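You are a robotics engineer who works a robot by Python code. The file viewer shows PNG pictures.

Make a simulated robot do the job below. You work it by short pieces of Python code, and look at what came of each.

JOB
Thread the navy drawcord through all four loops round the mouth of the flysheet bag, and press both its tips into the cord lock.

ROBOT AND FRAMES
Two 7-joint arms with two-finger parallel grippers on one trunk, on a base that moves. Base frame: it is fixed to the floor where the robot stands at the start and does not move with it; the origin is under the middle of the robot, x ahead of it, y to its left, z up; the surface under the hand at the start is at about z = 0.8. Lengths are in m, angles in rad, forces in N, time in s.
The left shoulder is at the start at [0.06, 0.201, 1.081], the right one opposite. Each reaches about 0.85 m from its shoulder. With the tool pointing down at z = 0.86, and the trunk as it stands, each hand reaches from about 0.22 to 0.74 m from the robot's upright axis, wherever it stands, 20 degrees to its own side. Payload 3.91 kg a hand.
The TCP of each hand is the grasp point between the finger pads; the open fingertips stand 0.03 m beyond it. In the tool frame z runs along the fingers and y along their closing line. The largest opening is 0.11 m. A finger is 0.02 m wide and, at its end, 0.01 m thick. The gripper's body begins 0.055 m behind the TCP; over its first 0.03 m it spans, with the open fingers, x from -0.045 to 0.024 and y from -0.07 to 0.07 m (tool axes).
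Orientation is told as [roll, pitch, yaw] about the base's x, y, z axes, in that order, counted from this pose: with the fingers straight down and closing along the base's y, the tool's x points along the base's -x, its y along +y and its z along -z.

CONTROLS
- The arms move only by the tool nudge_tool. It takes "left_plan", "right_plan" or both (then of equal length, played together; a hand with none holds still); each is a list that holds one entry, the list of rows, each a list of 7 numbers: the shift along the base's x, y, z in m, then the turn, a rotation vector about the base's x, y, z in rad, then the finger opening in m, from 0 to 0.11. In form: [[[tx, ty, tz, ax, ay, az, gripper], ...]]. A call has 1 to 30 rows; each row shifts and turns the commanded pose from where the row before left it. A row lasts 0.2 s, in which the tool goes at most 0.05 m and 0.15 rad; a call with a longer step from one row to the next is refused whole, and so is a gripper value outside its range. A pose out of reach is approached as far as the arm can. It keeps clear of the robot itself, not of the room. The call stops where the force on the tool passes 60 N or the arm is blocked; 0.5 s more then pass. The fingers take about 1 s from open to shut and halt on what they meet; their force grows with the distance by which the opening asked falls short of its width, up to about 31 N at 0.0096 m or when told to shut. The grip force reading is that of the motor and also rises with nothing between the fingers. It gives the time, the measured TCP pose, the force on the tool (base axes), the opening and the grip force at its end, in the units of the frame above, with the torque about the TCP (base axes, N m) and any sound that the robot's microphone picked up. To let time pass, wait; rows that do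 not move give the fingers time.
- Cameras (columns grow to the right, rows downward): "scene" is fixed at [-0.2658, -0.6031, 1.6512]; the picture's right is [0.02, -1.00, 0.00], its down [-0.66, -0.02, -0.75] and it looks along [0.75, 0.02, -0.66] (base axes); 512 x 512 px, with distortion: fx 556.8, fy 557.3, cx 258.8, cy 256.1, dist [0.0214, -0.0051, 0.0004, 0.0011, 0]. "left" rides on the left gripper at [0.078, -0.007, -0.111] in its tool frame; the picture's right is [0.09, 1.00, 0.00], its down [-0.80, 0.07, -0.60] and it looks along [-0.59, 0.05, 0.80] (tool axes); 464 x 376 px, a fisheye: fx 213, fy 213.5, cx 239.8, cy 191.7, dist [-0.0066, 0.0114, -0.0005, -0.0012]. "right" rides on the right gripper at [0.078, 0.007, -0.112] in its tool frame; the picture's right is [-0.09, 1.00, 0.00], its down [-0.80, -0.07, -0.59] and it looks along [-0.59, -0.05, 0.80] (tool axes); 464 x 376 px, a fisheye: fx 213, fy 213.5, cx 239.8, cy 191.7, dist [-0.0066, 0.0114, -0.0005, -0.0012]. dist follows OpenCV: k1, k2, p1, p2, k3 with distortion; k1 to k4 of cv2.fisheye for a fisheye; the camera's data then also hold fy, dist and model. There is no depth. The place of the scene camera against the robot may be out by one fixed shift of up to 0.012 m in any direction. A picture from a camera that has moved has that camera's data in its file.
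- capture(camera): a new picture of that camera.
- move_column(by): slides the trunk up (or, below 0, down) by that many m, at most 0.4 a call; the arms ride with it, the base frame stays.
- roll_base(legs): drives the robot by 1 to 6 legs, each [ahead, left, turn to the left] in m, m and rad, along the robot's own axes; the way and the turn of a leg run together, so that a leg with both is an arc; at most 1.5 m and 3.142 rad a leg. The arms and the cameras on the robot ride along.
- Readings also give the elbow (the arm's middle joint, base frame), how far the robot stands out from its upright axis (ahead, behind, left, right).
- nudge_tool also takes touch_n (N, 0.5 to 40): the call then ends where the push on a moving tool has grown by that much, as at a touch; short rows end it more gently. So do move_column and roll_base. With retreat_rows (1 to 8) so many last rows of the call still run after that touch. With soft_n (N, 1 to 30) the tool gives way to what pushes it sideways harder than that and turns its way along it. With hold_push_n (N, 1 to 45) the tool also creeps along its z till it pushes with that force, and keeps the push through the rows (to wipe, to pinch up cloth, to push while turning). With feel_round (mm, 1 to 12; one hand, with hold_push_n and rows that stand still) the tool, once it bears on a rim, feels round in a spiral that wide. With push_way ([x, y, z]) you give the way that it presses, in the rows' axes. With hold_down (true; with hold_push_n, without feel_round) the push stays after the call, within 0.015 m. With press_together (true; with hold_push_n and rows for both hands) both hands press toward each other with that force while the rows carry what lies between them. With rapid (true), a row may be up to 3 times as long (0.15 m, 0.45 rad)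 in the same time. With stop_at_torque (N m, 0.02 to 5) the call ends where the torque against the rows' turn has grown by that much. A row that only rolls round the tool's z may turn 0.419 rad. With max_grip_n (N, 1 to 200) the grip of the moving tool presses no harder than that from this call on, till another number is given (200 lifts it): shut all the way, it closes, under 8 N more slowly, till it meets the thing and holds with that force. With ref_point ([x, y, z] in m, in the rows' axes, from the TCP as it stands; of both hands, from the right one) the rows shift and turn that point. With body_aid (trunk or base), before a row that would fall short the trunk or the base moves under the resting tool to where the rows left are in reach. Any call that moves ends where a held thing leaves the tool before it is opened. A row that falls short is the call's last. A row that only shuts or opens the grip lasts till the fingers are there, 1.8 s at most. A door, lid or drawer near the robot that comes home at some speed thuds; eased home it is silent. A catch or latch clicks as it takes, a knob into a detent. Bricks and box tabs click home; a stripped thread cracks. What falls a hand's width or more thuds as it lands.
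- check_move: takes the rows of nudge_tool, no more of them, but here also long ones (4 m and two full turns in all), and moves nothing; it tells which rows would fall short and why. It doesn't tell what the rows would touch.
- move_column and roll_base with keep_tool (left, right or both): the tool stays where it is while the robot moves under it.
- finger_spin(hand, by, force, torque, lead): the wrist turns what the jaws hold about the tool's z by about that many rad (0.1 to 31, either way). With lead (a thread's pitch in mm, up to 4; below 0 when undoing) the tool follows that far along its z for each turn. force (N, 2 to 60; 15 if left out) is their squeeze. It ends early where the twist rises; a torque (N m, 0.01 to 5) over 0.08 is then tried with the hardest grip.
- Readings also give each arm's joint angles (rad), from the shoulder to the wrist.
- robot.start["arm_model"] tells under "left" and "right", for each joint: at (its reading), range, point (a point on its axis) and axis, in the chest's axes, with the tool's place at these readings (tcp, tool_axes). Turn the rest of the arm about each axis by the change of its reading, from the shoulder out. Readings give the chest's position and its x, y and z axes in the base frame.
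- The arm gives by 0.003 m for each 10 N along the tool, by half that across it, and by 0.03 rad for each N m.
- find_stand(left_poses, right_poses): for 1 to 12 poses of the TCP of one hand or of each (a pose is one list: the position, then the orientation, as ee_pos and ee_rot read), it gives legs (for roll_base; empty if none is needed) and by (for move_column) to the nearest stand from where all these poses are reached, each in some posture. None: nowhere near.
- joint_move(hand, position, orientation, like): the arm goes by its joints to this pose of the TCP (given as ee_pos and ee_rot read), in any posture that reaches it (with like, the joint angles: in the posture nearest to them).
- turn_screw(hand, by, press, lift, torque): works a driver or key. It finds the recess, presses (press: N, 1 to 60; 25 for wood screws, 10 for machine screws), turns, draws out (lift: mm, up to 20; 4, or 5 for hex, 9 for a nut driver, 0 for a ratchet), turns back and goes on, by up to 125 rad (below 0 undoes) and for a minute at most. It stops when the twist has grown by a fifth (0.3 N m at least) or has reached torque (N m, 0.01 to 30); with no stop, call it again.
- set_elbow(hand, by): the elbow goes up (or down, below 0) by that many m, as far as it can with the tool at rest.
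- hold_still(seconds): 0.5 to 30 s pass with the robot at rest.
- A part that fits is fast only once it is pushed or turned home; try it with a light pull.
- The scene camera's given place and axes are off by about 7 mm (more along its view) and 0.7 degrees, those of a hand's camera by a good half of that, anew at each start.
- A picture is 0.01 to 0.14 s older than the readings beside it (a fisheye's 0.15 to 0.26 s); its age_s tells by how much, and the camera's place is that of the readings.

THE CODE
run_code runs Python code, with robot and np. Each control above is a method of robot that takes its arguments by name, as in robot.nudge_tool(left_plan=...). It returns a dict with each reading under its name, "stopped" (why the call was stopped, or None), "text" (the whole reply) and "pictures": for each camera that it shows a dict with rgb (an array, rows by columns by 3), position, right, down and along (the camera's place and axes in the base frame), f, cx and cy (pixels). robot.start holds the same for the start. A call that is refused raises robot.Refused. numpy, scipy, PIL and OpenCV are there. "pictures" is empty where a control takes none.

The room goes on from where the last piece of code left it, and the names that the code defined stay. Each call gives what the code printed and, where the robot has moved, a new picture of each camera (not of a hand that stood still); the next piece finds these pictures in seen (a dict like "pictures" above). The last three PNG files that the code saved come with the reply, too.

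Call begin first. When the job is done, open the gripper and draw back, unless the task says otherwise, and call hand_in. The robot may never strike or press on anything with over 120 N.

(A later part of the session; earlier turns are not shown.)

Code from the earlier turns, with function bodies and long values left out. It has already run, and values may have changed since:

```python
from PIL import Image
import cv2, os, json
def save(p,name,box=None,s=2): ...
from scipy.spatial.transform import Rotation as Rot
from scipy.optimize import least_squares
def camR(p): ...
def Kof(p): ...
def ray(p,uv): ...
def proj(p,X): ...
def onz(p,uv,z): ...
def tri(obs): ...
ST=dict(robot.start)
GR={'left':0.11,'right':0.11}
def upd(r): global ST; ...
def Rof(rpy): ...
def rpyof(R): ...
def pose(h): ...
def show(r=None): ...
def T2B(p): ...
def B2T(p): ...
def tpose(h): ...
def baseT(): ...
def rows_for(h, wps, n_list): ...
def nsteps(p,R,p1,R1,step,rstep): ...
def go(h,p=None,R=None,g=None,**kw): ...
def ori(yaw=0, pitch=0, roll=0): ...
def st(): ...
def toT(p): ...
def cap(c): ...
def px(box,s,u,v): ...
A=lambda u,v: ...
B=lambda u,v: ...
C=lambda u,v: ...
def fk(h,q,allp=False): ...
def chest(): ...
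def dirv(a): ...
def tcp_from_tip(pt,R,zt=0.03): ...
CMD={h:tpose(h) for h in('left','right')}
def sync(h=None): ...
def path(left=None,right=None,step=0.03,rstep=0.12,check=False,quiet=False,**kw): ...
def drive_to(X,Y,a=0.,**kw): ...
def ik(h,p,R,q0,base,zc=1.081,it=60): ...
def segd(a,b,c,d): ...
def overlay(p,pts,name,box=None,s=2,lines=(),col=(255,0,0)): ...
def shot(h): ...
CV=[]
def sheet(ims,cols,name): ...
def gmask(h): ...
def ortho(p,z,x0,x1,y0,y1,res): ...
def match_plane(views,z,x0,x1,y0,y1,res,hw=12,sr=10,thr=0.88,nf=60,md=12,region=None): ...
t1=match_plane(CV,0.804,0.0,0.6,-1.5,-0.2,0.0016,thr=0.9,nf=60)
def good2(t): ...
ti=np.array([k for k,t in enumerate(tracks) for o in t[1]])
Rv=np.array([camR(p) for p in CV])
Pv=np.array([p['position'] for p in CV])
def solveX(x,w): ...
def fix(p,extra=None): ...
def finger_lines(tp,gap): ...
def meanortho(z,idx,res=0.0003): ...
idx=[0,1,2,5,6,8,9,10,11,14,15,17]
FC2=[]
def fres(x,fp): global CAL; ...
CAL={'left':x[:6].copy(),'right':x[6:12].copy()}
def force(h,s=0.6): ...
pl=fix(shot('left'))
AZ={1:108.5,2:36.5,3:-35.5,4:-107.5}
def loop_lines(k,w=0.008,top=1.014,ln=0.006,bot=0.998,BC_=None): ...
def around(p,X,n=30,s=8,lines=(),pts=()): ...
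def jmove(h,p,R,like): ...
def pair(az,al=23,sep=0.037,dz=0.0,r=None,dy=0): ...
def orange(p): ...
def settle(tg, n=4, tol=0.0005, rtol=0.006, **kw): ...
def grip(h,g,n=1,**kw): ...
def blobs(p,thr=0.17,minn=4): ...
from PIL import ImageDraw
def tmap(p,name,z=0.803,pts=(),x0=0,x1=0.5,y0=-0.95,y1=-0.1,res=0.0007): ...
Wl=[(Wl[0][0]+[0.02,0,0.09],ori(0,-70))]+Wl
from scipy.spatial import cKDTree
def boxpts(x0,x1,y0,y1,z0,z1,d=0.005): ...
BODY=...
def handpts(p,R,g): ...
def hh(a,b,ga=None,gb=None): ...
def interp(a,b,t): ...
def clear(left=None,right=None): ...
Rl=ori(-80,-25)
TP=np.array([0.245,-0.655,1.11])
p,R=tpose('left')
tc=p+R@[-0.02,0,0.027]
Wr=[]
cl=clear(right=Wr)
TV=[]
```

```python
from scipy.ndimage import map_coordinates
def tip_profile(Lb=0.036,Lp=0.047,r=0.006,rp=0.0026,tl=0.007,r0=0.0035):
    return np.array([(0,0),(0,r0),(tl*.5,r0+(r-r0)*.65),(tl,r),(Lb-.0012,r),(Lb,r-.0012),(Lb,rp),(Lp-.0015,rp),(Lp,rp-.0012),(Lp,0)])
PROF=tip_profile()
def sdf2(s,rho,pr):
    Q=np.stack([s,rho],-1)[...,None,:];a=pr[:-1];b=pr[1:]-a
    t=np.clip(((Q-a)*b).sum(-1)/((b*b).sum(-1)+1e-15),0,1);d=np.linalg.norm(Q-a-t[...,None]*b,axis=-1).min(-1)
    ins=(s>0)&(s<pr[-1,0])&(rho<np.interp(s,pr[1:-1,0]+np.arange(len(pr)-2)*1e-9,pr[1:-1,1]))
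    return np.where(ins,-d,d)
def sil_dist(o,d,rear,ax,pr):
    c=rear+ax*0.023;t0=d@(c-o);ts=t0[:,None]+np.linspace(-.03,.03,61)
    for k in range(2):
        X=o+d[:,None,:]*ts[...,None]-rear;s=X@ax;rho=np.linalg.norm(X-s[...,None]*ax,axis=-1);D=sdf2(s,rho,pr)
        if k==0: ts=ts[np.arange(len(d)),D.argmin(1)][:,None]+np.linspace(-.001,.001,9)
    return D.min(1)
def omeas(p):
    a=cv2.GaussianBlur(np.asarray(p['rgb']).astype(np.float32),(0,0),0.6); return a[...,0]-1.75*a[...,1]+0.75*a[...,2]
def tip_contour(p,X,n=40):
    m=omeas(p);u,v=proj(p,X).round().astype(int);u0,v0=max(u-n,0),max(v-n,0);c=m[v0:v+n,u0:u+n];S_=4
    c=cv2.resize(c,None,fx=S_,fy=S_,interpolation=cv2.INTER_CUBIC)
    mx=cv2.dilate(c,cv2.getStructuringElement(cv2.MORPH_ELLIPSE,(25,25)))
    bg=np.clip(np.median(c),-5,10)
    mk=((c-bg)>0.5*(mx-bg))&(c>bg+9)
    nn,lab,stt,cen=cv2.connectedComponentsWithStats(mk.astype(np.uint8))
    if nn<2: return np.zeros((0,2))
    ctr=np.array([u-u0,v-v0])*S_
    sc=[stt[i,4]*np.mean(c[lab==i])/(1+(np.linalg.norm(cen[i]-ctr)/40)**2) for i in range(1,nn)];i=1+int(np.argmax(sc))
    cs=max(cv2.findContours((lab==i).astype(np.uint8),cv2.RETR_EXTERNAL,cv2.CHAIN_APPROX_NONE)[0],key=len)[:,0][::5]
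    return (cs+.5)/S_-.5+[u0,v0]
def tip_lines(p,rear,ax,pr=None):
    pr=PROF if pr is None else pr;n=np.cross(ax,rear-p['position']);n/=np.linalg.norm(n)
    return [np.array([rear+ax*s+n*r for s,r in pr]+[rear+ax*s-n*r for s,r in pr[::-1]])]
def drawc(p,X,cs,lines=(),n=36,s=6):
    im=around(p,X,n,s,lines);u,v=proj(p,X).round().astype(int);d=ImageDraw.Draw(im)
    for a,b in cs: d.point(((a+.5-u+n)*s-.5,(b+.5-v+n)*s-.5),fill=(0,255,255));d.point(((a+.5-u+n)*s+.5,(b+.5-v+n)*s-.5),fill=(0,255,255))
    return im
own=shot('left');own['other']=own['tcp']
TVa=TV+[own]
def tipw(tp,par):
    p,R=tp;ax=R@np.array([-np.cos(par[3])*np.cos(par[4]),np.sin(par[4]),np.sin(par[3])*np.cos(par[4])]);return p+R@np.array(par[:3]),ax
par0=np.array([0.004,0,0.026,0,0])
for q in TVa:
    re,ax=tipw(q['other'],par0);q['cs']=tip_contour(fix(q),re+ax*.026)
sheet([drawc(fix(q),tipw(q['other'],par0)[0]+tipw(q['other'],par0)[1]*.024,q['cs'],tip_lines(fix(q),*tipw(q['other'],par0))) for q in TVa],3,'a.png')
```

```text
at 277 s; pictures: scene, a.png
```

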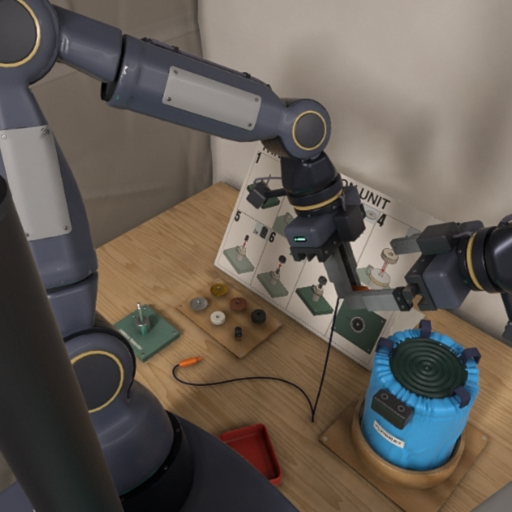

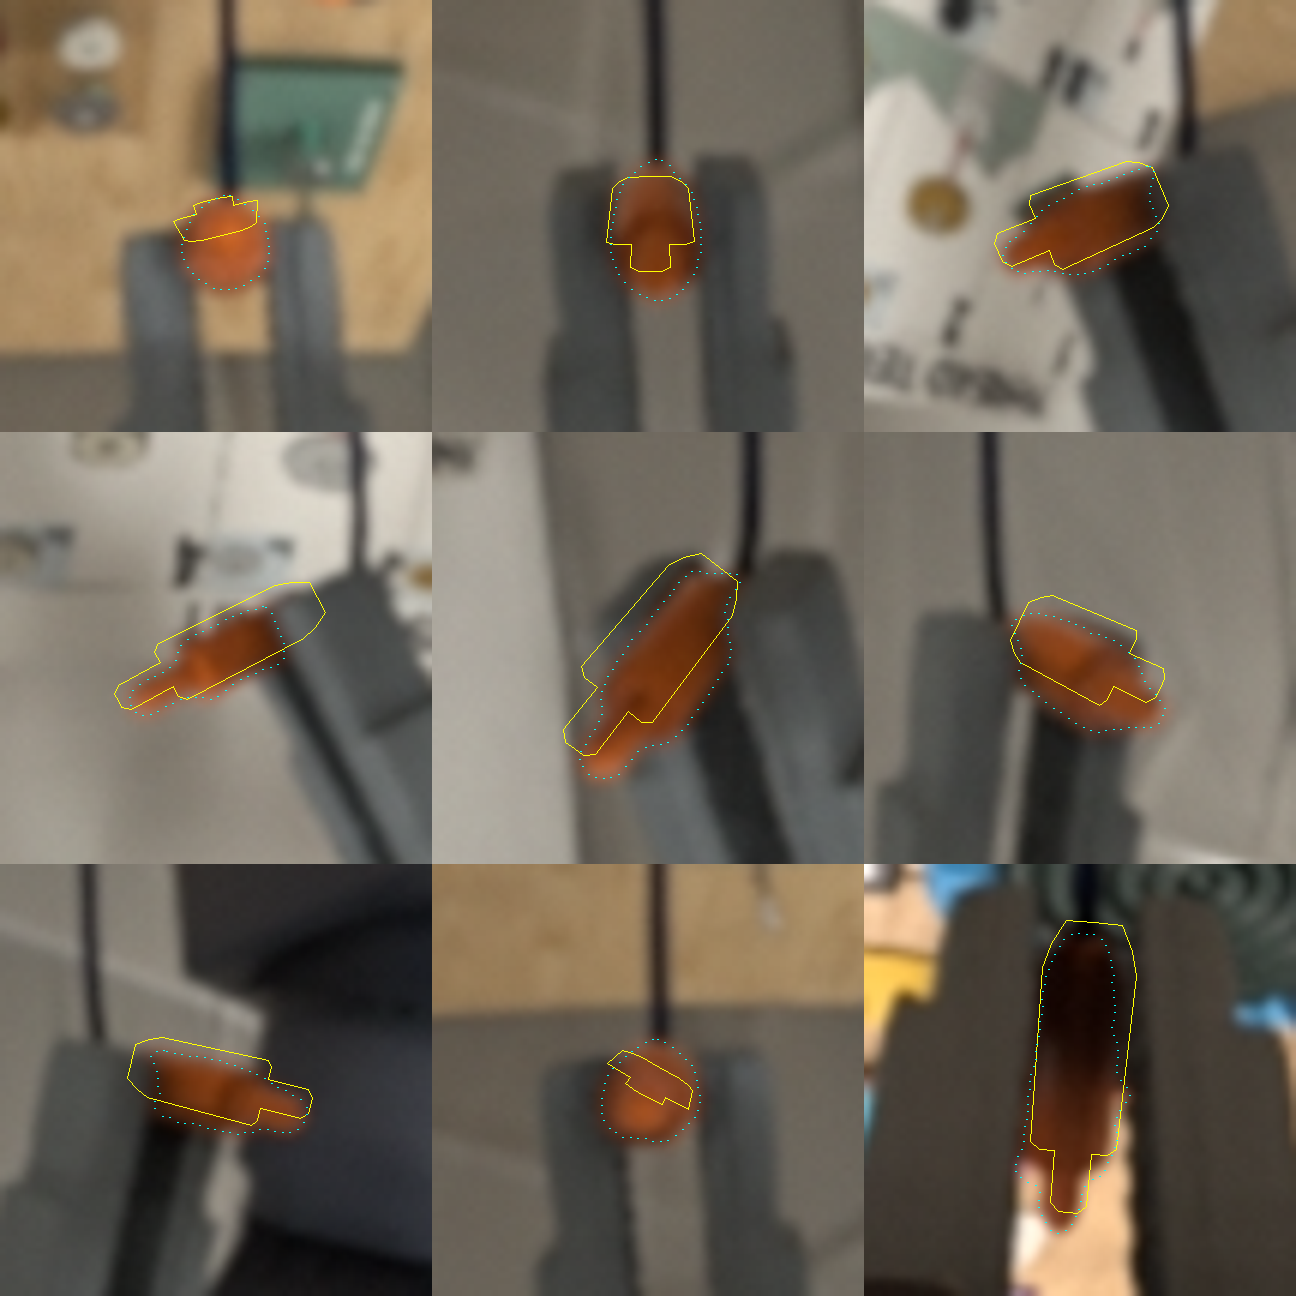

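```python
def raybox(o,d,tp,g,mg=0.001):
    p,R=tp;o=(o-p)@R;d=d@R;best=np.full(len(d),np.inf)
    for s in(-1,1):
        for lo,hi in(([-.01-mg,min(s*(g/2+.0005),s*(g/2+.012)),-.06],[.01+mg,max(s*(g/2+.0005),s*(g/2+.012)),.03+mg]),):
            t1=(np.array(lo)-o)/d;t2=(np.array(hi)-o)/d;tn=np.minimum(t1,t2).max(1);tf=np.maximum(t1,t2).min(1)
            best=np.where((tn<tf)&(tn<best),tn,best)
    return best
def visible(qf,cs,re,ax,hands):
    d=ray(qf,cs);o=qf['position']
    # depth of closest approach to the tip axis
    w0=o-re;b=d@ax;s=np.clip(((w0@ax)-b*(d@w0))/np.maximum(1-b*b,1e-3),0,.047);t=((re+s[:,None]*ax-o)*d).sum(1)
    ok=np.ones(len(d),bool)
    for tp,g in hands: ok&=raybox(o,d,tp,g)>t-0.002
    return ok
CAL0={k:v.copy() for k,v in CAL.items()}
for q in TV:
    re,ax=tipw(q['other'],[0.004,0,0.024,0,0]);q['cv']=q['cs'][visible(fix(q),q['cs'],re,ax,[(q['other'],0.012)])];q['dc']=ray(q,q['cv'])@camR(q)
def camfix(q,m):
    R=camR(q);return q['position']+R@m[:3],R@Rot.from_rotvec(m[3:]).as_matrix()
def tipres(views,m,par,shape):
    pr=tip_profile(Lb=shape[0],Lp=shape[1]);o=[]
    for q in views:
        P_,R_=camfix(q,m);o.append(sil_dist(P_,q['dc']@R_.T,*tipw(q['other'],par),pr)-shape[2])
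    return np.concatenate(o)
def f(y): return np.r_[tipres(TV,y[:6],y[6:11],y[11:])/0.0004,y[:6]/np.array([.004]*3+[.007]*3),(y[12]-0.047)/0.001,(y[6]-0.004)/0.005]
s=least_squares(f,np.r_[CAL['right'],0.004,0,0.024,0,0,0.036,0.047,0.0003],x_scale=1e-3,loss='cauchy',f_scale=1.5)
print((s.x*1000).round(1),np.median(np.abs(s.fun)),CAL['right']*1000)
print(np.sqrt(np.diag(np.linalg.inv(s.jac.T@s.jac)))*1000)
```

```text
[  7.2  10.5  11.8  -2.6 -37.2  12.7   3.8  -2.2  16.1  -0.4 -38.2  34.9
  47.3  -0. ] 0.8611100513566669 [-2.1352  6.4069  1.99    0.1471 -0.9705  4.7808]
[1.1005 1.5826 0.8658 2.4699 4.552  3.2602 0.7512 0.3175 1.6466 4.4729
 6.6301 0.2944 0.3277 0.0455]
at 277 s; pictures: none, as the robot has not moved
```

```python
MOUNT={}
for h in('left','right'):
    vs=[q for q in CV+TV+[own] if q['hand']==h]
    pp=np.array([(q['position']-q['tcp'][0])@q['tcp'][1] for q in vs]);rr=Rot.from_matrix([q['tcp'][1].T@camR(q) for q in vs])
    print(h);print(np.c_[pp*1000,(rr*rr.mean().inv()).as_rotvec()*1000].round(1));MOUNT[h]=(pp.mean(0),rr.mean().as_matrix())
print(MOUNT)
```

```text
left
[[  78.8   -8.2 -111.2    0.9    0.4    0.6]
 [  78.5   -7.1 -111.3   -1.4   -0.3   -0.5]
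 [  77.7   -7.2 -112.5    0.4   -1.6    1.2]
 [  77.5   -7.9 -112.    -0.5    0.6   -2. ]
 [  77.7   -8.3 -113.    -1.3   -1.9   -0.9]
 [  77.5   -5.7 -111.     0.8    1.4   -0.4]
 [  78.    -6.5 -112.6   -0.4    2.1    0.1]
 [  77.    -4.8 -111.8   -1.9    1.5    0.8]
 [  77.9   -5.  -110.3    2.6   -2.1    1.1]
 [  78.    -7.4 -112.6    0.8   -0.1    0.1]]
right
[[  78.3    7.4 -110.8    1.1   -0.9   -1. ]
 [  77.8    6.6 -112.1   -1.     0.1    0.6]
 [  77.7    6.  -112.8    0.1    0.9   -0. ]
 [  78.1    7.3 -111.2   -1.     0.1    0.1]
 [  77.     8.  -111.1    0.1   -2.2    0.7]
 [  78.7    6.7 -111.6    0.2    0.9   -0.5]
 [  76.6    8.5 -111.2    1.    -2.     1. ]
 [  77.1    8.1 -112.2    0.5   -0.2   -2.2]
 [  78.3    7.6 -114.     0.6    2.     0.8]
 [  77.4    7.  -111.1   -0.2   -1.1    0.2]
 [  78.6    7.7 -110.5   -0.8    0.7    1.1]
 [  78.3    7.5 -112.6    2.     0.5    0.2]
 [  77.1    6.4 -111.3   -1.4    0.7   -0.4]
 [  75.8    7.7 -110.    -0.9   -2.7   -0.8]
 [  76.4    6.8 -113.2    1.     1.5   -0.3]
 [  77.7    6.4 -111.8   -3.9    1.6   -0.3]
 [  78.     6.  -111.1    2.6    0.2    0.7]]
{'left': (array([ 0.0779, -0.0068, -0.1118]), array([[ 0.088 , -0.8006, -0.5927],
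       [ 0.9961,  0.0703,  0.0529],
       [-0.0008, -0.5951,  0.8037]])), 'right': (array([ 0.0776,  0.0072, -0.1117]), array([[-0.088 , -0.8013, -0.5917],
       [ 0.9961, -0.0704, -0.0527],
       [ 0.0006, -0.594 ,  0.8044]]))}
at 277 s; pictures: none, as the robot has not moved
```

```python
def tcp_of(q):
    m,Rm=MOUNT[q['hand']];R=camR(q)@Rm.T;R=Rot.from_matrix(R).as_matrix();return q['position']-R@m,R
Rv0,Pv0=Rv.copy(),Pv.copy()
for mode in('cam','tcp'):
    if mode=='tcp':
        Rv=np.array([q['tcp'][1]@MOUNT[q['hand']][1] for q in CV]);Pv=np.array([q['tcp'][0]+q['tcp'][1]@MOUNT[q['hand']][0] for q in CV])
    x=np.r_[CAL0['left'],CAL0['right'],np.zeros(6*len(CV))];w=np.ones(len(ti))
    for it in range(6):
        f=lambda x:np.r_[(solveX(x,w)[1]*np.sqrt(w)[:,None]).ravel()/1.5,(x[12:].reshape(-1,6)/np.array([.0012]*3+[.002]*3)).ravel(),(x[:12].reshape(2,6)/np.array([.004]*3+[.007]*3)).ravel()]
        s=least_squares(f,x,x_scale=1e-3,max_nfev=6);x=s.x
        X,e=solveX(x,w);en=np.linalg.norm(e,axis=1);w=1/(1+(en/0.5)**2)
    print(mode,np.median(en),(x[:12].reshape(2,6)*1000).round(1),(x[12:].reshape(-1,6)*1000).std(0))
Rv,Pv=Rv0,Pv0
```

```text
cam 0.19712327508461616 [[ 1.3  1.5  0.8 -2.4  0.3  1.9]
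 [-2.2  4.7  5.1  0.9  1.9  1.9]] [0.618  0.589  0.5005 0.491  0.7666 0.5012]
tcp 0.19364294027989642 [[ 1.2  1.1  1.2 -2.2 -0.   2.9]
 [-2.2  4.   4.5  0.6  1.   2.4]] [0.4339 0.4006 0.5441 0.6997 0.9601 0.5992]
at 277 s; pictures: none, as the robot has not moved
```

```python
def avgpose(a,b): return (a[0]+b[0])/2,Rot.from_matrix([a[1],b[1]]).mean().as_matrix()
def setcam(q,tp):
    m,Rm=MOUNT[q['hand']];q=dict(q);q['position']=tp[0]+tp[1]@m;q['right'],q['down'],q['along']=(tp[1]@Rm).T;q['tcp']=tp;return q
def smooth(q): return setcam(q,avgpose(q['tcp'],tcp_of(q)))
CVs=[smooth(q) for q in CV];TVs=[smooth(q) for q in TV];owns=smooth(own)
lp=avgpose(owns['tcp'],(np.mean([q['other'][0] for q in TV],0),owns['tcp'][1]))
for q in TVs: q['other']=lp
Rv=np.array([camR(q) for q in CVs]);Pv=np.array([q['position'] for q in CVs])
NV=len(CV)
FCt=[(CV[i]['hand'],ray(CV[i],uv)@camR(CV[i]),xx,s_) for i,uv,xx,s_ in FC2]
def fres2(x,fp):
    o=[]
    for h,d,xx,s_ in FCt:
        m=x[:6] if h=='left' else x[6:12];m0,Rm=MOUNT[h];P_=m0+Rm@m[:3];R_=Rm@Rot.from_rotvec(m[3:]).as_matrix()
        v=np.array([xx*fp[0],s_*fp[1],fp[2]])-P_;o.append(np.cross(v/np.linalg.norm(v),R_@d)*213)
    return np.concatenate(o)
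def tipres2(m,par,shape,nu):
    pr=tip_profile(Lb=shape[0],Lp=shape[1]);o=[]
    for q,n in zip(TVs,nu):
        P_,R_=camfix(q,m);o.append(sil_dist(P_+n,q['dc'][::2]@R_.T,*tipw(q['other'],par),pr)-shape[2])
    return np.concatenate(o)
n0=12+6*NV
import functools
@functools.lru_cache(8)
def _sc(xb,wb): return (solveX(np.frombuffer(xb),np.frombuffer(wb))[1]*np.sqrt(np.frombuffer(wb))[:,None]).ravel()
@functools.lru_cache(8)
def _tp(b):
    z=np.frombuffer(b);return tipres2(z[:6],z[6:11],z[11:14],z[14:].reshape(-1,3))
def f(y):
    x=y[:n0];fp=y[n0:n0+3];tr=_tp(np.r_[x[6:12],y[n0+3:]].tobytes())/0.0005;tr=np.sign(tr)*np.sqrt(np.log1p(tr**2))
    return np.r_[_sc(x.tobytes(),w.tobytes())/2,fres2(x,fp)/0.7,(fp-[.0095,.056,.0295])/[.0007,.001,.0007],tr,y[n0+11:]/0.0005,(y[n0+3]-.004)/.005,(y[n0+9]-.047)/.001,
      (x[12:].reshape(-1,6)/np.array([.0005]*3+[.001]*3)).ravel(),(x[:12].reshape(2,6)/np.array([.004]*3+[.007]*3)).ravel()]
y=np.r_[x[:12],np.zeros(6*NV),.0095,.056,.0295,0.003,0,0.025,0,0,0.035,0.047,0.0,np.zeros(3*len(TVs))]
for it in range(3):
    s=least_squares(f,y,x_scale=1e-3,max_nfev=7);y=s.x
    X,e=solveX(y[:n0],w);en=np.linalg.norm(e,axis=1);w=1/(1+(en/0.5)**2)
    print(np.median(en),(y[:12].reshape(2,6)*1000).round(1),(y[n0:n0+11]*1000).round(1))
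print(fres2(y,y[n0:n0+3]).round(1),(y[n0+11:]*1000).reshape(-1,3).round(1),(y[12:n0].reshape(-1,6)*1000).std(0),np.percentile(X[len(t1):,2],[25,50,75]),np.percentile(X[:len(t1),2],[5,10,25]))
```

```text
Traceback (most recent call last):
  File "code44", line 31, in f
    x=y[:n0];fp=y[n0:n0+3];tr=_tp(np.r_[x[6:12],y[n0+3:]].tobytes())/0.0005;tr=np.sign(tr)*np.sqrt(np.log1p(tr**2))
                              ~~~^^^^^^^^^^^^^^^^^^^^^^^^^^^^^^^^^^^
  File "code44", line 29, in _tp
    z=np.frombuffer(b);return tipres2(z[:6],z[6:11],z[11:14],z[14:].reshape(-1,3))
                              ~~~~~~~^^^^^^^^^^^^^^^^^^^^^^^^^^^^^^^^^^^^^^^^^^^^^
  File "code44", line 21, in tipres2
    P_,R_=camfix(q,m);o.append(sil_dist(P_+n,q['dc'][::2]@R_.T,*tipw(q['other'],par),pr)-shape[2])
          ~~~~~~^^^^^
  File "code41", line 20, in camfix
    R=camR(q);return q['position']+R@m[:3],R@Rot.from_rotvec(m[3:]).as_matrix()
                                             ~~~~~~~~~~~~~~~^^^^^^^
ValueError: buffer source array is read-only
at 277 s; pictures: none, as the robot has not moved
```

```python
@functools.lru_cache(8)
def _sc(xb,wb): return (solveX(np.frombuffer(xb).copy(),np.frombuffer(wb).copy())[1]*np.sqrt(np.frombuffer(wb))[:,None]).ravel()
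@functools.lru_cache(8)
def _tp(b):
    z=np.frombuffer(b).copy();return tipres2(z[:6],z[6:11],z[11:14],z[14:].reshape(-1,3))
for it in range(3):
    s=least_squares(f,y,x_scale=1e-3,max_nfev=7);y=s.x
    X,e=solveX(y[:n0],w);en=np.linalg.norm(e,axis=1);w=1/(1+(en/0.5)**2)
    print(np.median(en),(y[:12].reshape(2,6)*1000).round(1),(y[n0:n0+11]*1000).round(1))
print(fres2(y,y[n0:n0+3]).round(1),(y[n0+11:]*1000).reshape(-1,3).round(1),(y[12:n0].reshape(-1,6)*1000).std(0),np.percentile(X[len(t1):,2],[25,50,75]),np.percentile(X[:len(t1),2],[5,10,25]))
```

```text
0.21307275426631314 [[ 1.2  0.5  2.3 -2.2  0.5  2.1]
 [-2.3  3.7  5.9  0.8  1.6  1.8]] [ 9.2 55.6 29.   6.3 -0.4 25.1 -8.4 -3.2 34.8 46.6  0.1]
0.21370947277602045 [[ 1.2  0.5  2.3 -2.1  0.5  2. ]
 [-2.3  3.7  5.9  0.9  1.6  1.7]] [ 9.2 55.6 29.   6.3 -0.5 25.1 -7.9 -1.4 34.5 46.6  0.1]
0.21446886511555788 [[ 1.2  0.5  2.3 -2.1  0.5  2. ]
 [-2.3  3.7  5.9  0.9  1.6  1.7]] [ 9.2 55.6 29.   6.3 -0.5 25.1 -7.9 -1.4 34.5 46.6  0.1]
[-0.2  0.2  0.  -0.1  0.3  0.  -0.2 -0.6  0.2 -0.5 -0.8  0.  -0.2 -0.
 -0.1 -0.3  0.5  0.  -0.4 -0.1 -0.1  0.3 -0.3  0.3] [[ 0.4 -0.1 -0.2]
 [-0.1 -0.  -0.1]
 [-0.1  0.3  0.8]
 [ 0.  -0.1  0.1]
 [-0.1  0.2 -0.3]
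 [-0.1 -0.1 -0.2]
 [-0.  -0.3 -0.4]
 [-0.   0.1  0.2]] [0.3345 0.2531 0.2241 0.2861 0.3212 0.163 ] [0.9974 0.9976 0.9978] [0.8039 0.8047 0.8087]
at 277 s; pictures: none, as the robot has not moved
```

```python
CAL={'left':y[:6].copy(),'right':y[6:12].copy()};PV=y[12:n0].reshape(-1,6).copy()
CF=[fix(p,PV[i]) for i,p in enumerate(CVs)]
PROF=tip_profile(Lb=0.0348,Lp=0.0466)
HOLD={'left':np.array([0.0063,0,0.0251,-0.008,0])}
def shot(h,wait=True):
    if wait: upd(robot.hold_still(seconds=0.5))
    p=cap(h); p['hand']=h
    if h=='scene': return p
    p['tcp']=tpose(h); return fix(smooth(p))
path(right=[([0.22,-0.85,1.2],ori(80,-40)),([0.22,-0.95,1.22],ori(70,-25))],step=0.02)
q,e,P=ik('right',[0.24,-0.95,1.2],ori(70,-25),[0.2,0.3,0.1,1.6,0,1.0,-1.0],baseT(),1.141);print(q,e)
jmove('right',[0.24,-0.95,1.2],ori(70,-25),q);st()
Wr=[(np.array([0.30,-0.775,1.085])+off*dirv(yaw),ori(yaw,pit)) for yaw,pit,off in[(90,-25,-0.01),(125,-20,0.0),(150,-25,0.0),(100,-45,-0.01),(60,-35,0.0),(40,-15,0.03)]]
print(clear(right=Wr))
```

```text
ERR right [ 0.0024 -0.0013  0.002 ] 0.016041862689825284
[ 0.2475 -0.0147  0.1852  1.8178  0.0803  1.1998 -1.334 ] 2.365146538351041e-06
left [ 0.2428 -0.6447  1.1357] [ -0.1 -25.  -79.6] F [-0.6, -0.1, -0.8] gap 0.011 31.5 q [-0.126, 0.206, 0.19, 1.96, 0.019, 0.883, -1.103]
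right [ 0.2399 -0.9491  1.1998] [ -0.1 -24.9  70.2] F [-0.4, 0.0, -0.2] gap 0.11 0.1 q [0.567, -0.023, 0.511, 1.822, 0.086, 1.201, -1.335]
base [-0.1486 -0.7229 -0.001 ] t 286.3 trunk [-0.586, 0.004]
[np.float64(0.106), np.float64(0.106), np.float64(0.079), np.float64(0.093), np.float64(0.065), np.float64(0.038)]
at 286 s; pictures: scene, right
```

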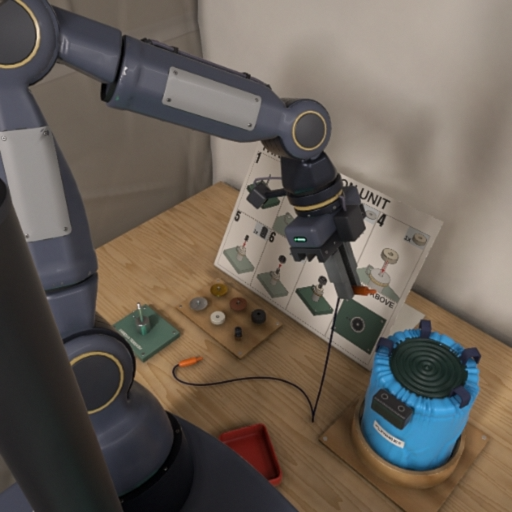

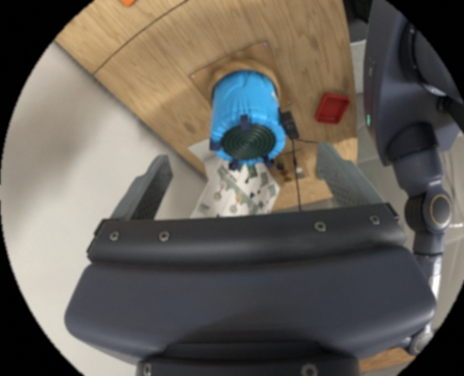

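```python
NVW=[]
for w_ in Wr:
    r=path(right=[w_],step=0.025,rstep=0.1,quiet=True)
    if r['stopped']: break
    q=shot('right');NVW.append(q);print(((q['tcp'][0]-CMD['right'][0])*1000).round(1))
def reg(q,ref,z=0.9976):
    res=0.0004;a=cv2.cvtColor(ortho(q,z,0.215,0.385,-0.85,-0.68,res)[0],cv2.COLOR_RGB2GRAY).astype(np.float32)
    def hp(i): i=np.log(i+10);return cv2.GaussianBlur(i,(0,0),1.5)-cv2.GaussianBlur(i,(0,0),10)
    xs=np.arange(0.215,0.385,res)-0.3006;ys=np.arange(-0.85,-0.68,res)+0.7644;XX,YY=np.meshgrid(xs,ys,indexing='ij');rr=np.hypot(XX,YY);az=np.degrees(np.arctan2(YY,XX))
    m=(rr<0.066)&~((rr>0.035)&(np.min([np.abs(az-a_) for a_ in AZ.values()],0)<22))
    cc,Wm=cv2.findTransformECC(hp(a),hp(ref),np.eye(2,3,dtype=np.float32),cv2.MOTION_EUCLIDEAN,(3,100,1e-6),m.astype(np.uint8),1)
    c=np.array([(-0.7644+0.85)/res,(0.3006-0.215)/res]);Wi=cv2.invertAffineTransform(Wm);d=(Wi@np.r_[c,1]-c)*res
    return round(cc,2),(d[::-1]*1000).round(1),round(np.degrees(np.arctan2(Wi[0,1],Wi[0,0])),2)
O=[ortho(CF[i],0.9976,0.215,0.385,-0.85,-0.68,0.0004) for i in range(18)]
REF=(np.sum([cv2.cvtColor(o[0],cv2.COLOR_RGB2GRAY)*(o[1]>0) for o in O],0,dtype=float)/np.maximum(np.sum([o[1]>0 for o in O],0),1)).astype(np.float32)
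for q in NVW: print('new',reg(q,REF))
for i in(9,10,11,13): print('old',reg(CF[i],REF))
sheet([Image.fromarray(meanortho(z,idx,0.00025)) for z in(1.0015,1.016)],2,'a.png')
```

```text
[-1.4 -1.2  0.6]
[-0.1 -1.   0.2]
[ 0.9 -0.5  0.8]
[-0.3 -0.5  0.9]
[0.4 0.1 0.7]
[ 0.1 -0.7 -0.7]
new (0.91, array([ 1.2, -1.2]), np.float32(-0.37))
new (0.95, array([ 0.6, -0.6]), np.float32(-0.1))
new (0.93, array([ 0.5, -0.4]), np.float32(-0.06))
new (0.88, array([-0.1, -0.4]), np.float32(-0.19))
new (0.89, array([-0. ,  0.1]), np.float32(-0.58))
new (0.97, array([0. , 0.1]), np.float32(-0.18))
old (0.94, array([ 0.2, -0.6]), np.float32(-0.18))
old (0.96, array([ 0.3, -0.3]), np.float32(-0.01))
old (0.95, array([ 0.6, -0.2]), np.float32(0.05))
old (0.85, array([-0.4, -0.6]), np.float32(-0.56))
at 301 s; pictures: scene, right, a.png
```

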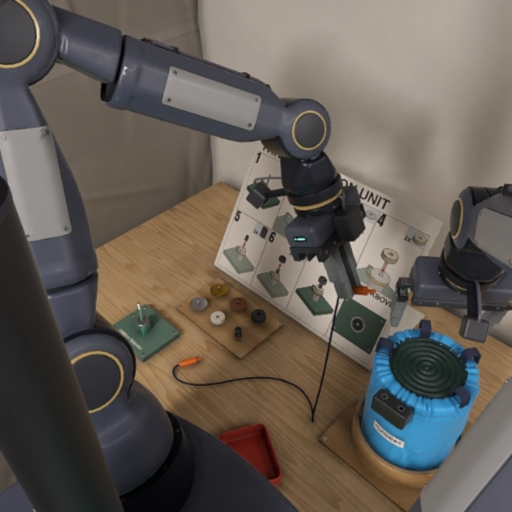

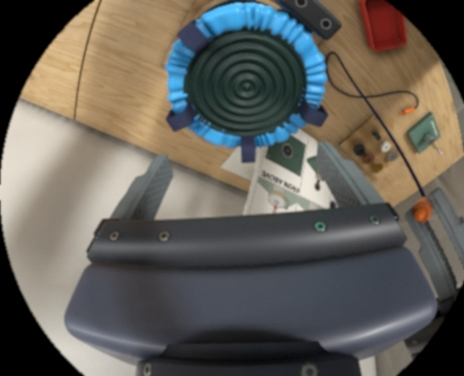

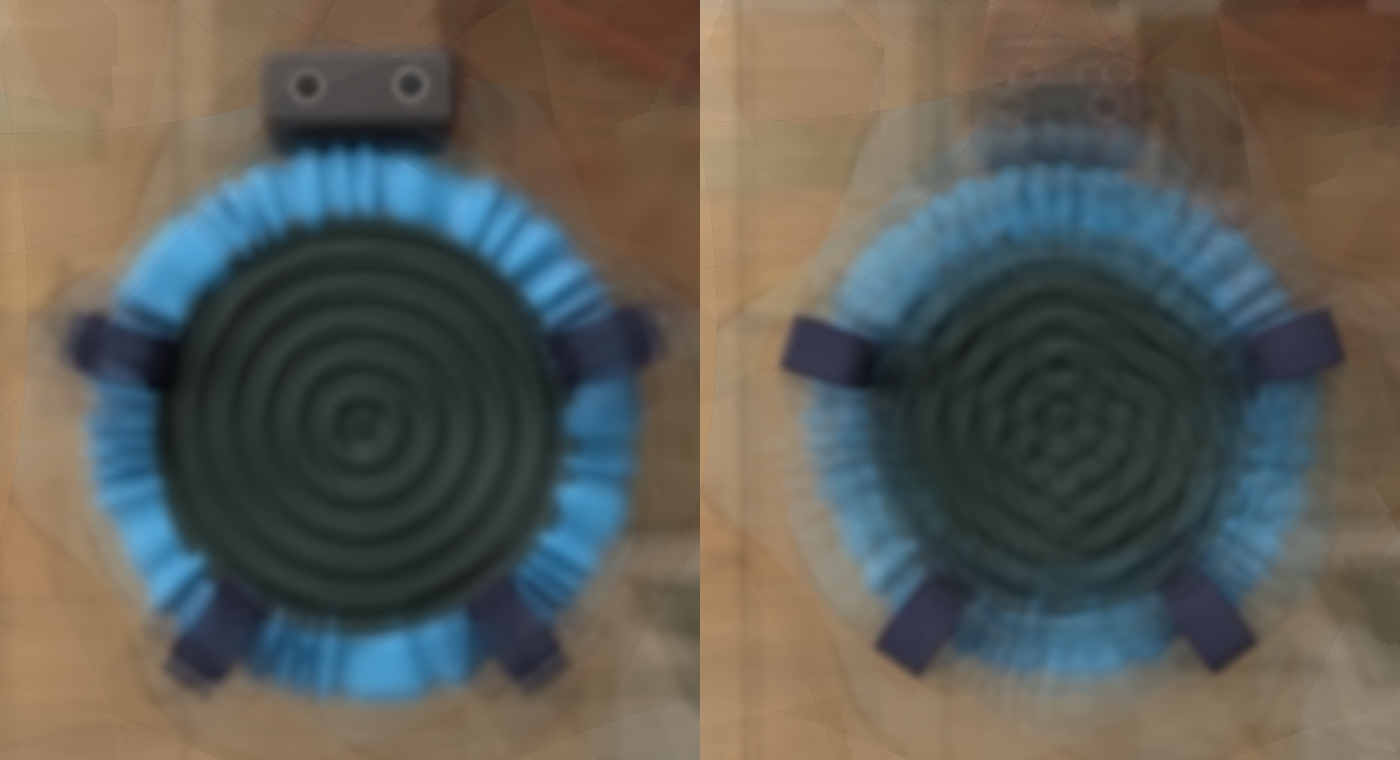

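```python
BC=np.array([0.3009,-0.7641,0.998]);AZ={1:107.9,2:36.5,3:-34.8,4:-106.4};LR=0.061
HOLE={'L':np.array([0.2163,-0.7523,1.0015]),'R':np.array([0.2168,-0.778,1.0015])}
pl2=dict(pl);pl2['fixed']=False;pl2=fix(setcam(pl2,pl['tcp']))
ims=[]
for p,k in((pl2,2),(CF[3],3),(CF[12],2),(CF[7],4),(CF[4],2),(CF[13],3),(CF[16],1),(CF[7],1)):
    ims.append(around(p,BC+LR*dirv(AZ[k])+[0,0,.008],28,7,loop_lines(k,0.008,1.014,0.0065)))
sheet(ims,4,'a.png')
ims=[]
for p,k in((pl2,2),(CF[3],3),(CF[12],2),(CF[7],4),(CF[4],2),(CF[13],3),(CF[16],1),(CF[7],1)):
    ims.append(around(p,BC+LR*dirv(AZ[k])+[0,0,.008],28,7,loop_lines(k,0.011,1.017,0.0065)))
sheet(ims,4,'b.png')
```

```text
at 301 s; pictures: a.png, b.png
```

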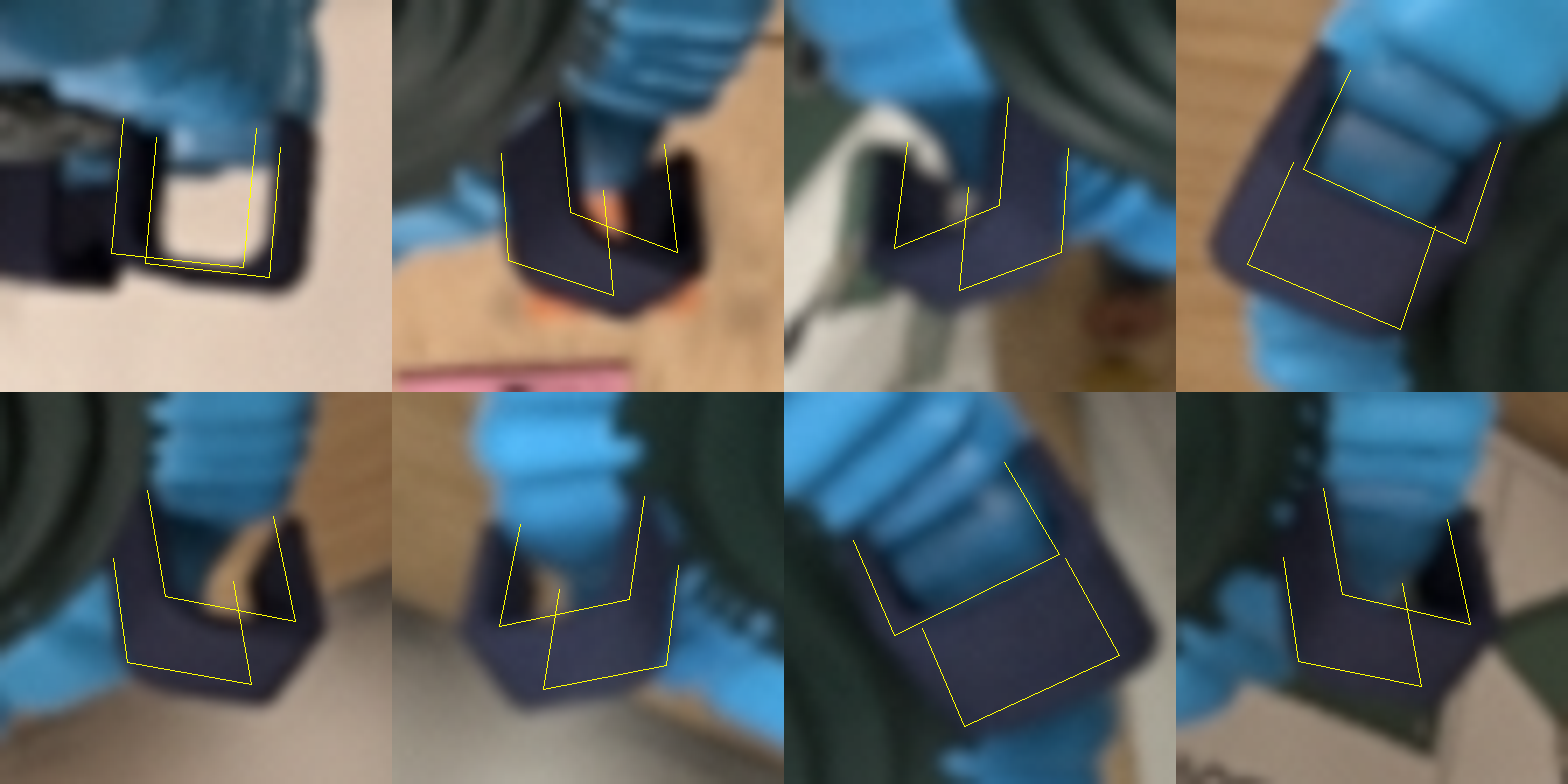

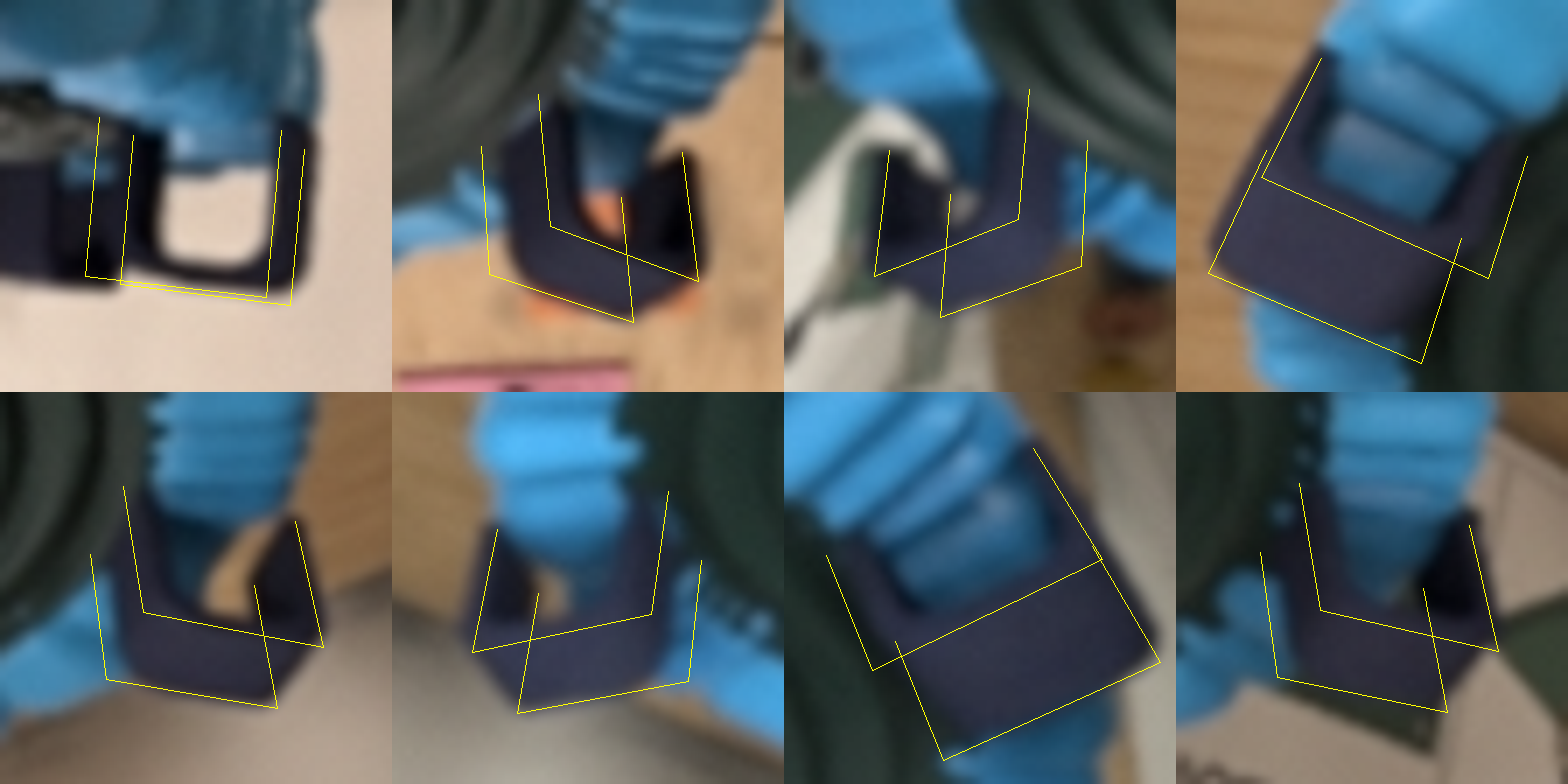

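```python
LR=0.062
UP=np.array([0,0,1.])
def gpose(rear,ax,sgn,al,s,depth,up=UP):
    # sgn=+1: hand behind the tip (feeder); -1: in front of it (receiver); inner finger corner at s, depth below the axis
    e3=up-ax*(up@ax);e3=e3/np.linalg.norm(e3);e1=ax*sgn;a=np.radians(al)
    z=np.sin(a)*e1-np.cos(a)*e3;x=-np.cos(a)*e1-np.sin(a)*e3;R=np.c_[x,np.cross(z,x),z]
    return rear+ax*s-e3*depth-R@[-.01,0,.03],R
def meas(h):
    p=cap(h);p['hand']=h;return avgpose(tpose(h),tcp_of(p))
TIP={}
def tipnow(h,tp=None):
    p,R=tp or meas(h);re,ax=TIP[h];return p+R@re,R@ax
def settip(h,rear,ax,tp,center=True):
    p,R=tp;re=(rear-p)@R;a=ax@R
    if center: re[1]=0;a[1]=0;a/=np.linalg.norm(a)
    TIP[h]=(re,a)
def posefor(h,rear,ax,up=UP):
    # TCP pose that puts the held tip at rear/ax, with the closing axis level
    re,a=TIP[h];yv=np.array([0,1.,0]);n=np.cross(a,yv)
    if n[2]>0: yv=-yv;n=-n
    e3=up-ax*(up@ax);e3=e3/np.linalg.norm(e3)
    R=np.c_[ax,np.cross(e3,ax),e3]@np.c_[a,yv,n].T
    return rear-R@re,R
re,ax=tipw((np.zeros(3),np.eye(3)),HOLD['left']);TIP['left']=(re,ax)
def settle(tg,n=3,tol=0.0008,rtol=0.008,**kw):
    for i in range(n+1):
        w={};E={}
        for h,(p,R) in tg.items():
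            pm,Rm=meas(h);e=np.array(p)-pm;er=Rot.from_matrix(R@Rm.T);E[h]=(e,er)
            if np.linalg.norm(e)>tol or er.magnitude()>rtol:
                k=0.8 if i==0 else 0.6
                w[h]=[(CMD[h][0]+k*e,Rot.from_rotvec(k*er.as_rotvec()).as_matrix()@CMD[h][1])]
        if not w or i==n: break
        r=path(**w,quiet=True,**kw)
        if r['stopped']: break
    for h,(e,er) in E.items(): print('  settled',h,i,(-e*1000).round(1),round(np.degrees(er.magnitude()),2))
def fittip(h,views,name=None,sig=(0.002,0.002,0.06)):
    # refine the tip's pose in hand h; views from shot()
    tp=[q['tcp'] for q in views if q['hand']==h];tp=tp[0] if tp else meas(h)
    hands=[(q['tcp'],max(ST[q['hand']+'_finger_gap']+.001,.012)) for q in views]
    re0,a0=TIP[h];yv=np.array([0,1.,0]);n0_=np.cross(a0,yv);D=[]
    def mk(y):
        a=a0*np.cos(y[2])+n0_*np.sin(y[2])+yv*y[3];a/=np.linalg.norm(a);c=re0+a0*(0.02+y[0])+n0_*y[1]
        return tp[0]+tp[1]@(c-a*0.02),tp[1]@a
    r_,a_=mk(np.zeros(4))
    for q in views:
        cs=tip_contour(q,r_+a_*.022,36)
        if len(cs)>3: cs=cs[visible(q,cs,r_,a_,hands)]
        D.append((q,cs,ray(q,cs) if len(cs)>3 else None))
    def f(y):
        r_,a_=mk(y);o=[]
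        for k,(q,cs,d) in enumerate(D):
            if d is None: continue
            nu=y[4:7] if q['hand']!=h else np.zeros(3)
            e=sil_dist(q['position']+nu,d,r_,a_,PROF)/0.0005;o.append(np.sign(e)*np.sqrt(np.log1p(e**2))*0.7)
        return np.r_[np.concatenate(o),y[:3]/np.array(sig),y[3]/0.02,y[4:7]/0.0007]
    s=least_squares(f,np.zeros(7),x_scale=[1e-3,1e-3,.02,.02,1e-3,1e-3,1e-3]);y=s.x;r_,a_=mk(y)
    print('fit d(along,perp) mm',(y[:2]*1000).round(1),'pitch,yaw deg',np.degrees(y[2:4]).round(1),'other cam shift',(y[4:]*1000).round(1),'sd',(np.sqrt(np.diag(np.linalg.inv(s.jac.T@s.jac)))[:3]*[1000,1000,57]).round(1))
    if name: sheet([drawc(q,r_+a_*.022,cs,tip_lines(q,r_-(y[4:7] if q['hand']!=h else 0),a_),45,6) for q,cs,d in D],len(D),name)
    return r_,a_,tp,y[4:7]
ax=dirv(-54)*np.cos(np.radians(16))+UP*np.sin(np.radians(16));rear=np.array([0.245,-0.66,1.09])
PL=posefor('left',rear,ax);PR=gpose(rear,ax,-1,42,0.022,0.003)
PRs=(PR[0]-PR[1][:,2]*0.025+ax*0.005,PR[1])
print(np.degrees(rpyof(PL[1])),np.degrees(rpyof(PR[1])),hh(PL,PR,.012,.035))
W1=[([0.33,-0.80,1.16],ori(90,-25)),(PRs[0]+[0.03,-0.04,0.03],PR[1])]
print(clear(left=[PL,PL],right=W1))
path(left=[PL,PL],right=[(*w_,0.04) for w_ in W1],step=0.02)
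go('right',*PRs,step=0.008,touch_n=5)
vs=[shot('left'),shot('right')];r_,a_,tp,nu=fittip('left',vs,'a.png');st()
```

```text
[  0.     -15.5416 -54.    ] [  0. -26. 126.] 0.005797943716757977
[np.float64(0.049), np.float64(0.085)]
fit d(along,perp) mm [ 0.5 -0.4] pitch,yaw deg [ 2.  -0.4] other cam shift [ 0.1 -0.2 -0.2] sd [0.5 0.6 0.7]
left [ 0.2454 -0.6607  1.1182] [ -0.2 -15.6 -54.1] F [-0.1, 0.3, -0.1] gap 0.011 30.9 q [-0.372, 0.262, 0.096, 1.979, -0.279, 0.836, -0.325]
right [ 0.2807 -0.7102  1.1389] [  0.  -25.9 125.8] F [0.1, 0.2, -0.1] gap 0.0403 0.0 q [-0.098, 0.66, 0.529, 1.491, -0.164, 1.278, -1.525]
base [-0.1486 -0.7229 -0.001 ] t 308.1 trunk [-0.585, 0.005]
at 308 s; pictures: scene, right, left, a.png
```

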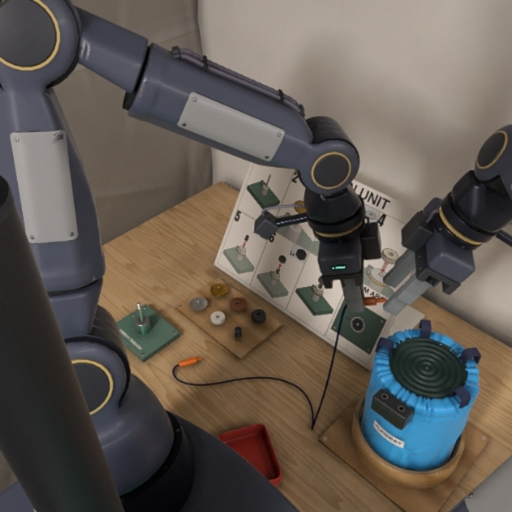

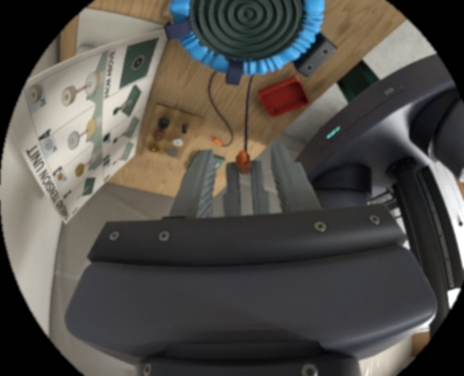

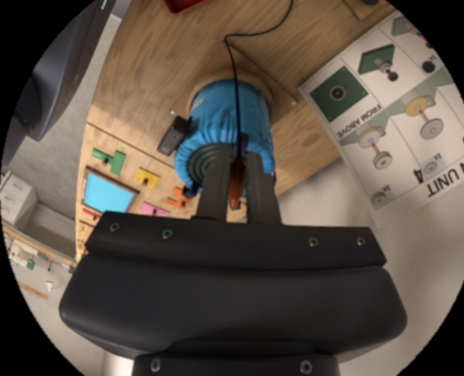

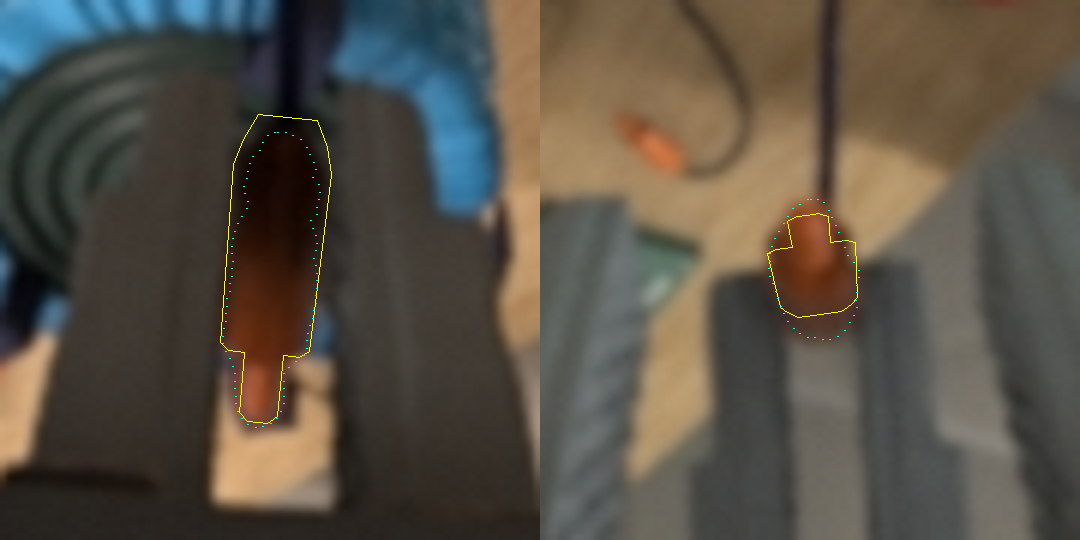

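```python
re_w,ax_w=tipnow('left')
PR=gpose(re_w,ax_w,-1,42,0.0225,0.003)
r=go('right',*PR,0.03,step=0.004,touch_n=4);settle({'right':PR},touch_n=4)
print(force('left'),force('right'))
vs=[shot('left'),shot('right')]
sheet([around(q,re_w+ax_w*.024,45,6,finger_lines(q['tcp'],ST[q['hand']+'_finger_gap'])+tip_lines(q,re_w,ax_w)) for q in vs],2,'a.png')
save(shot('scene'),'b.png',(290,170,470,340),6)
```

```text
settled right 3 [ 0.4 -0.3  0.1] 0.12
[0.5732 0.2672 0.3   ] [-0.0533  0.6381  0.3   ]
at 314 s; pictures: scene, right, a.png, b.png
```

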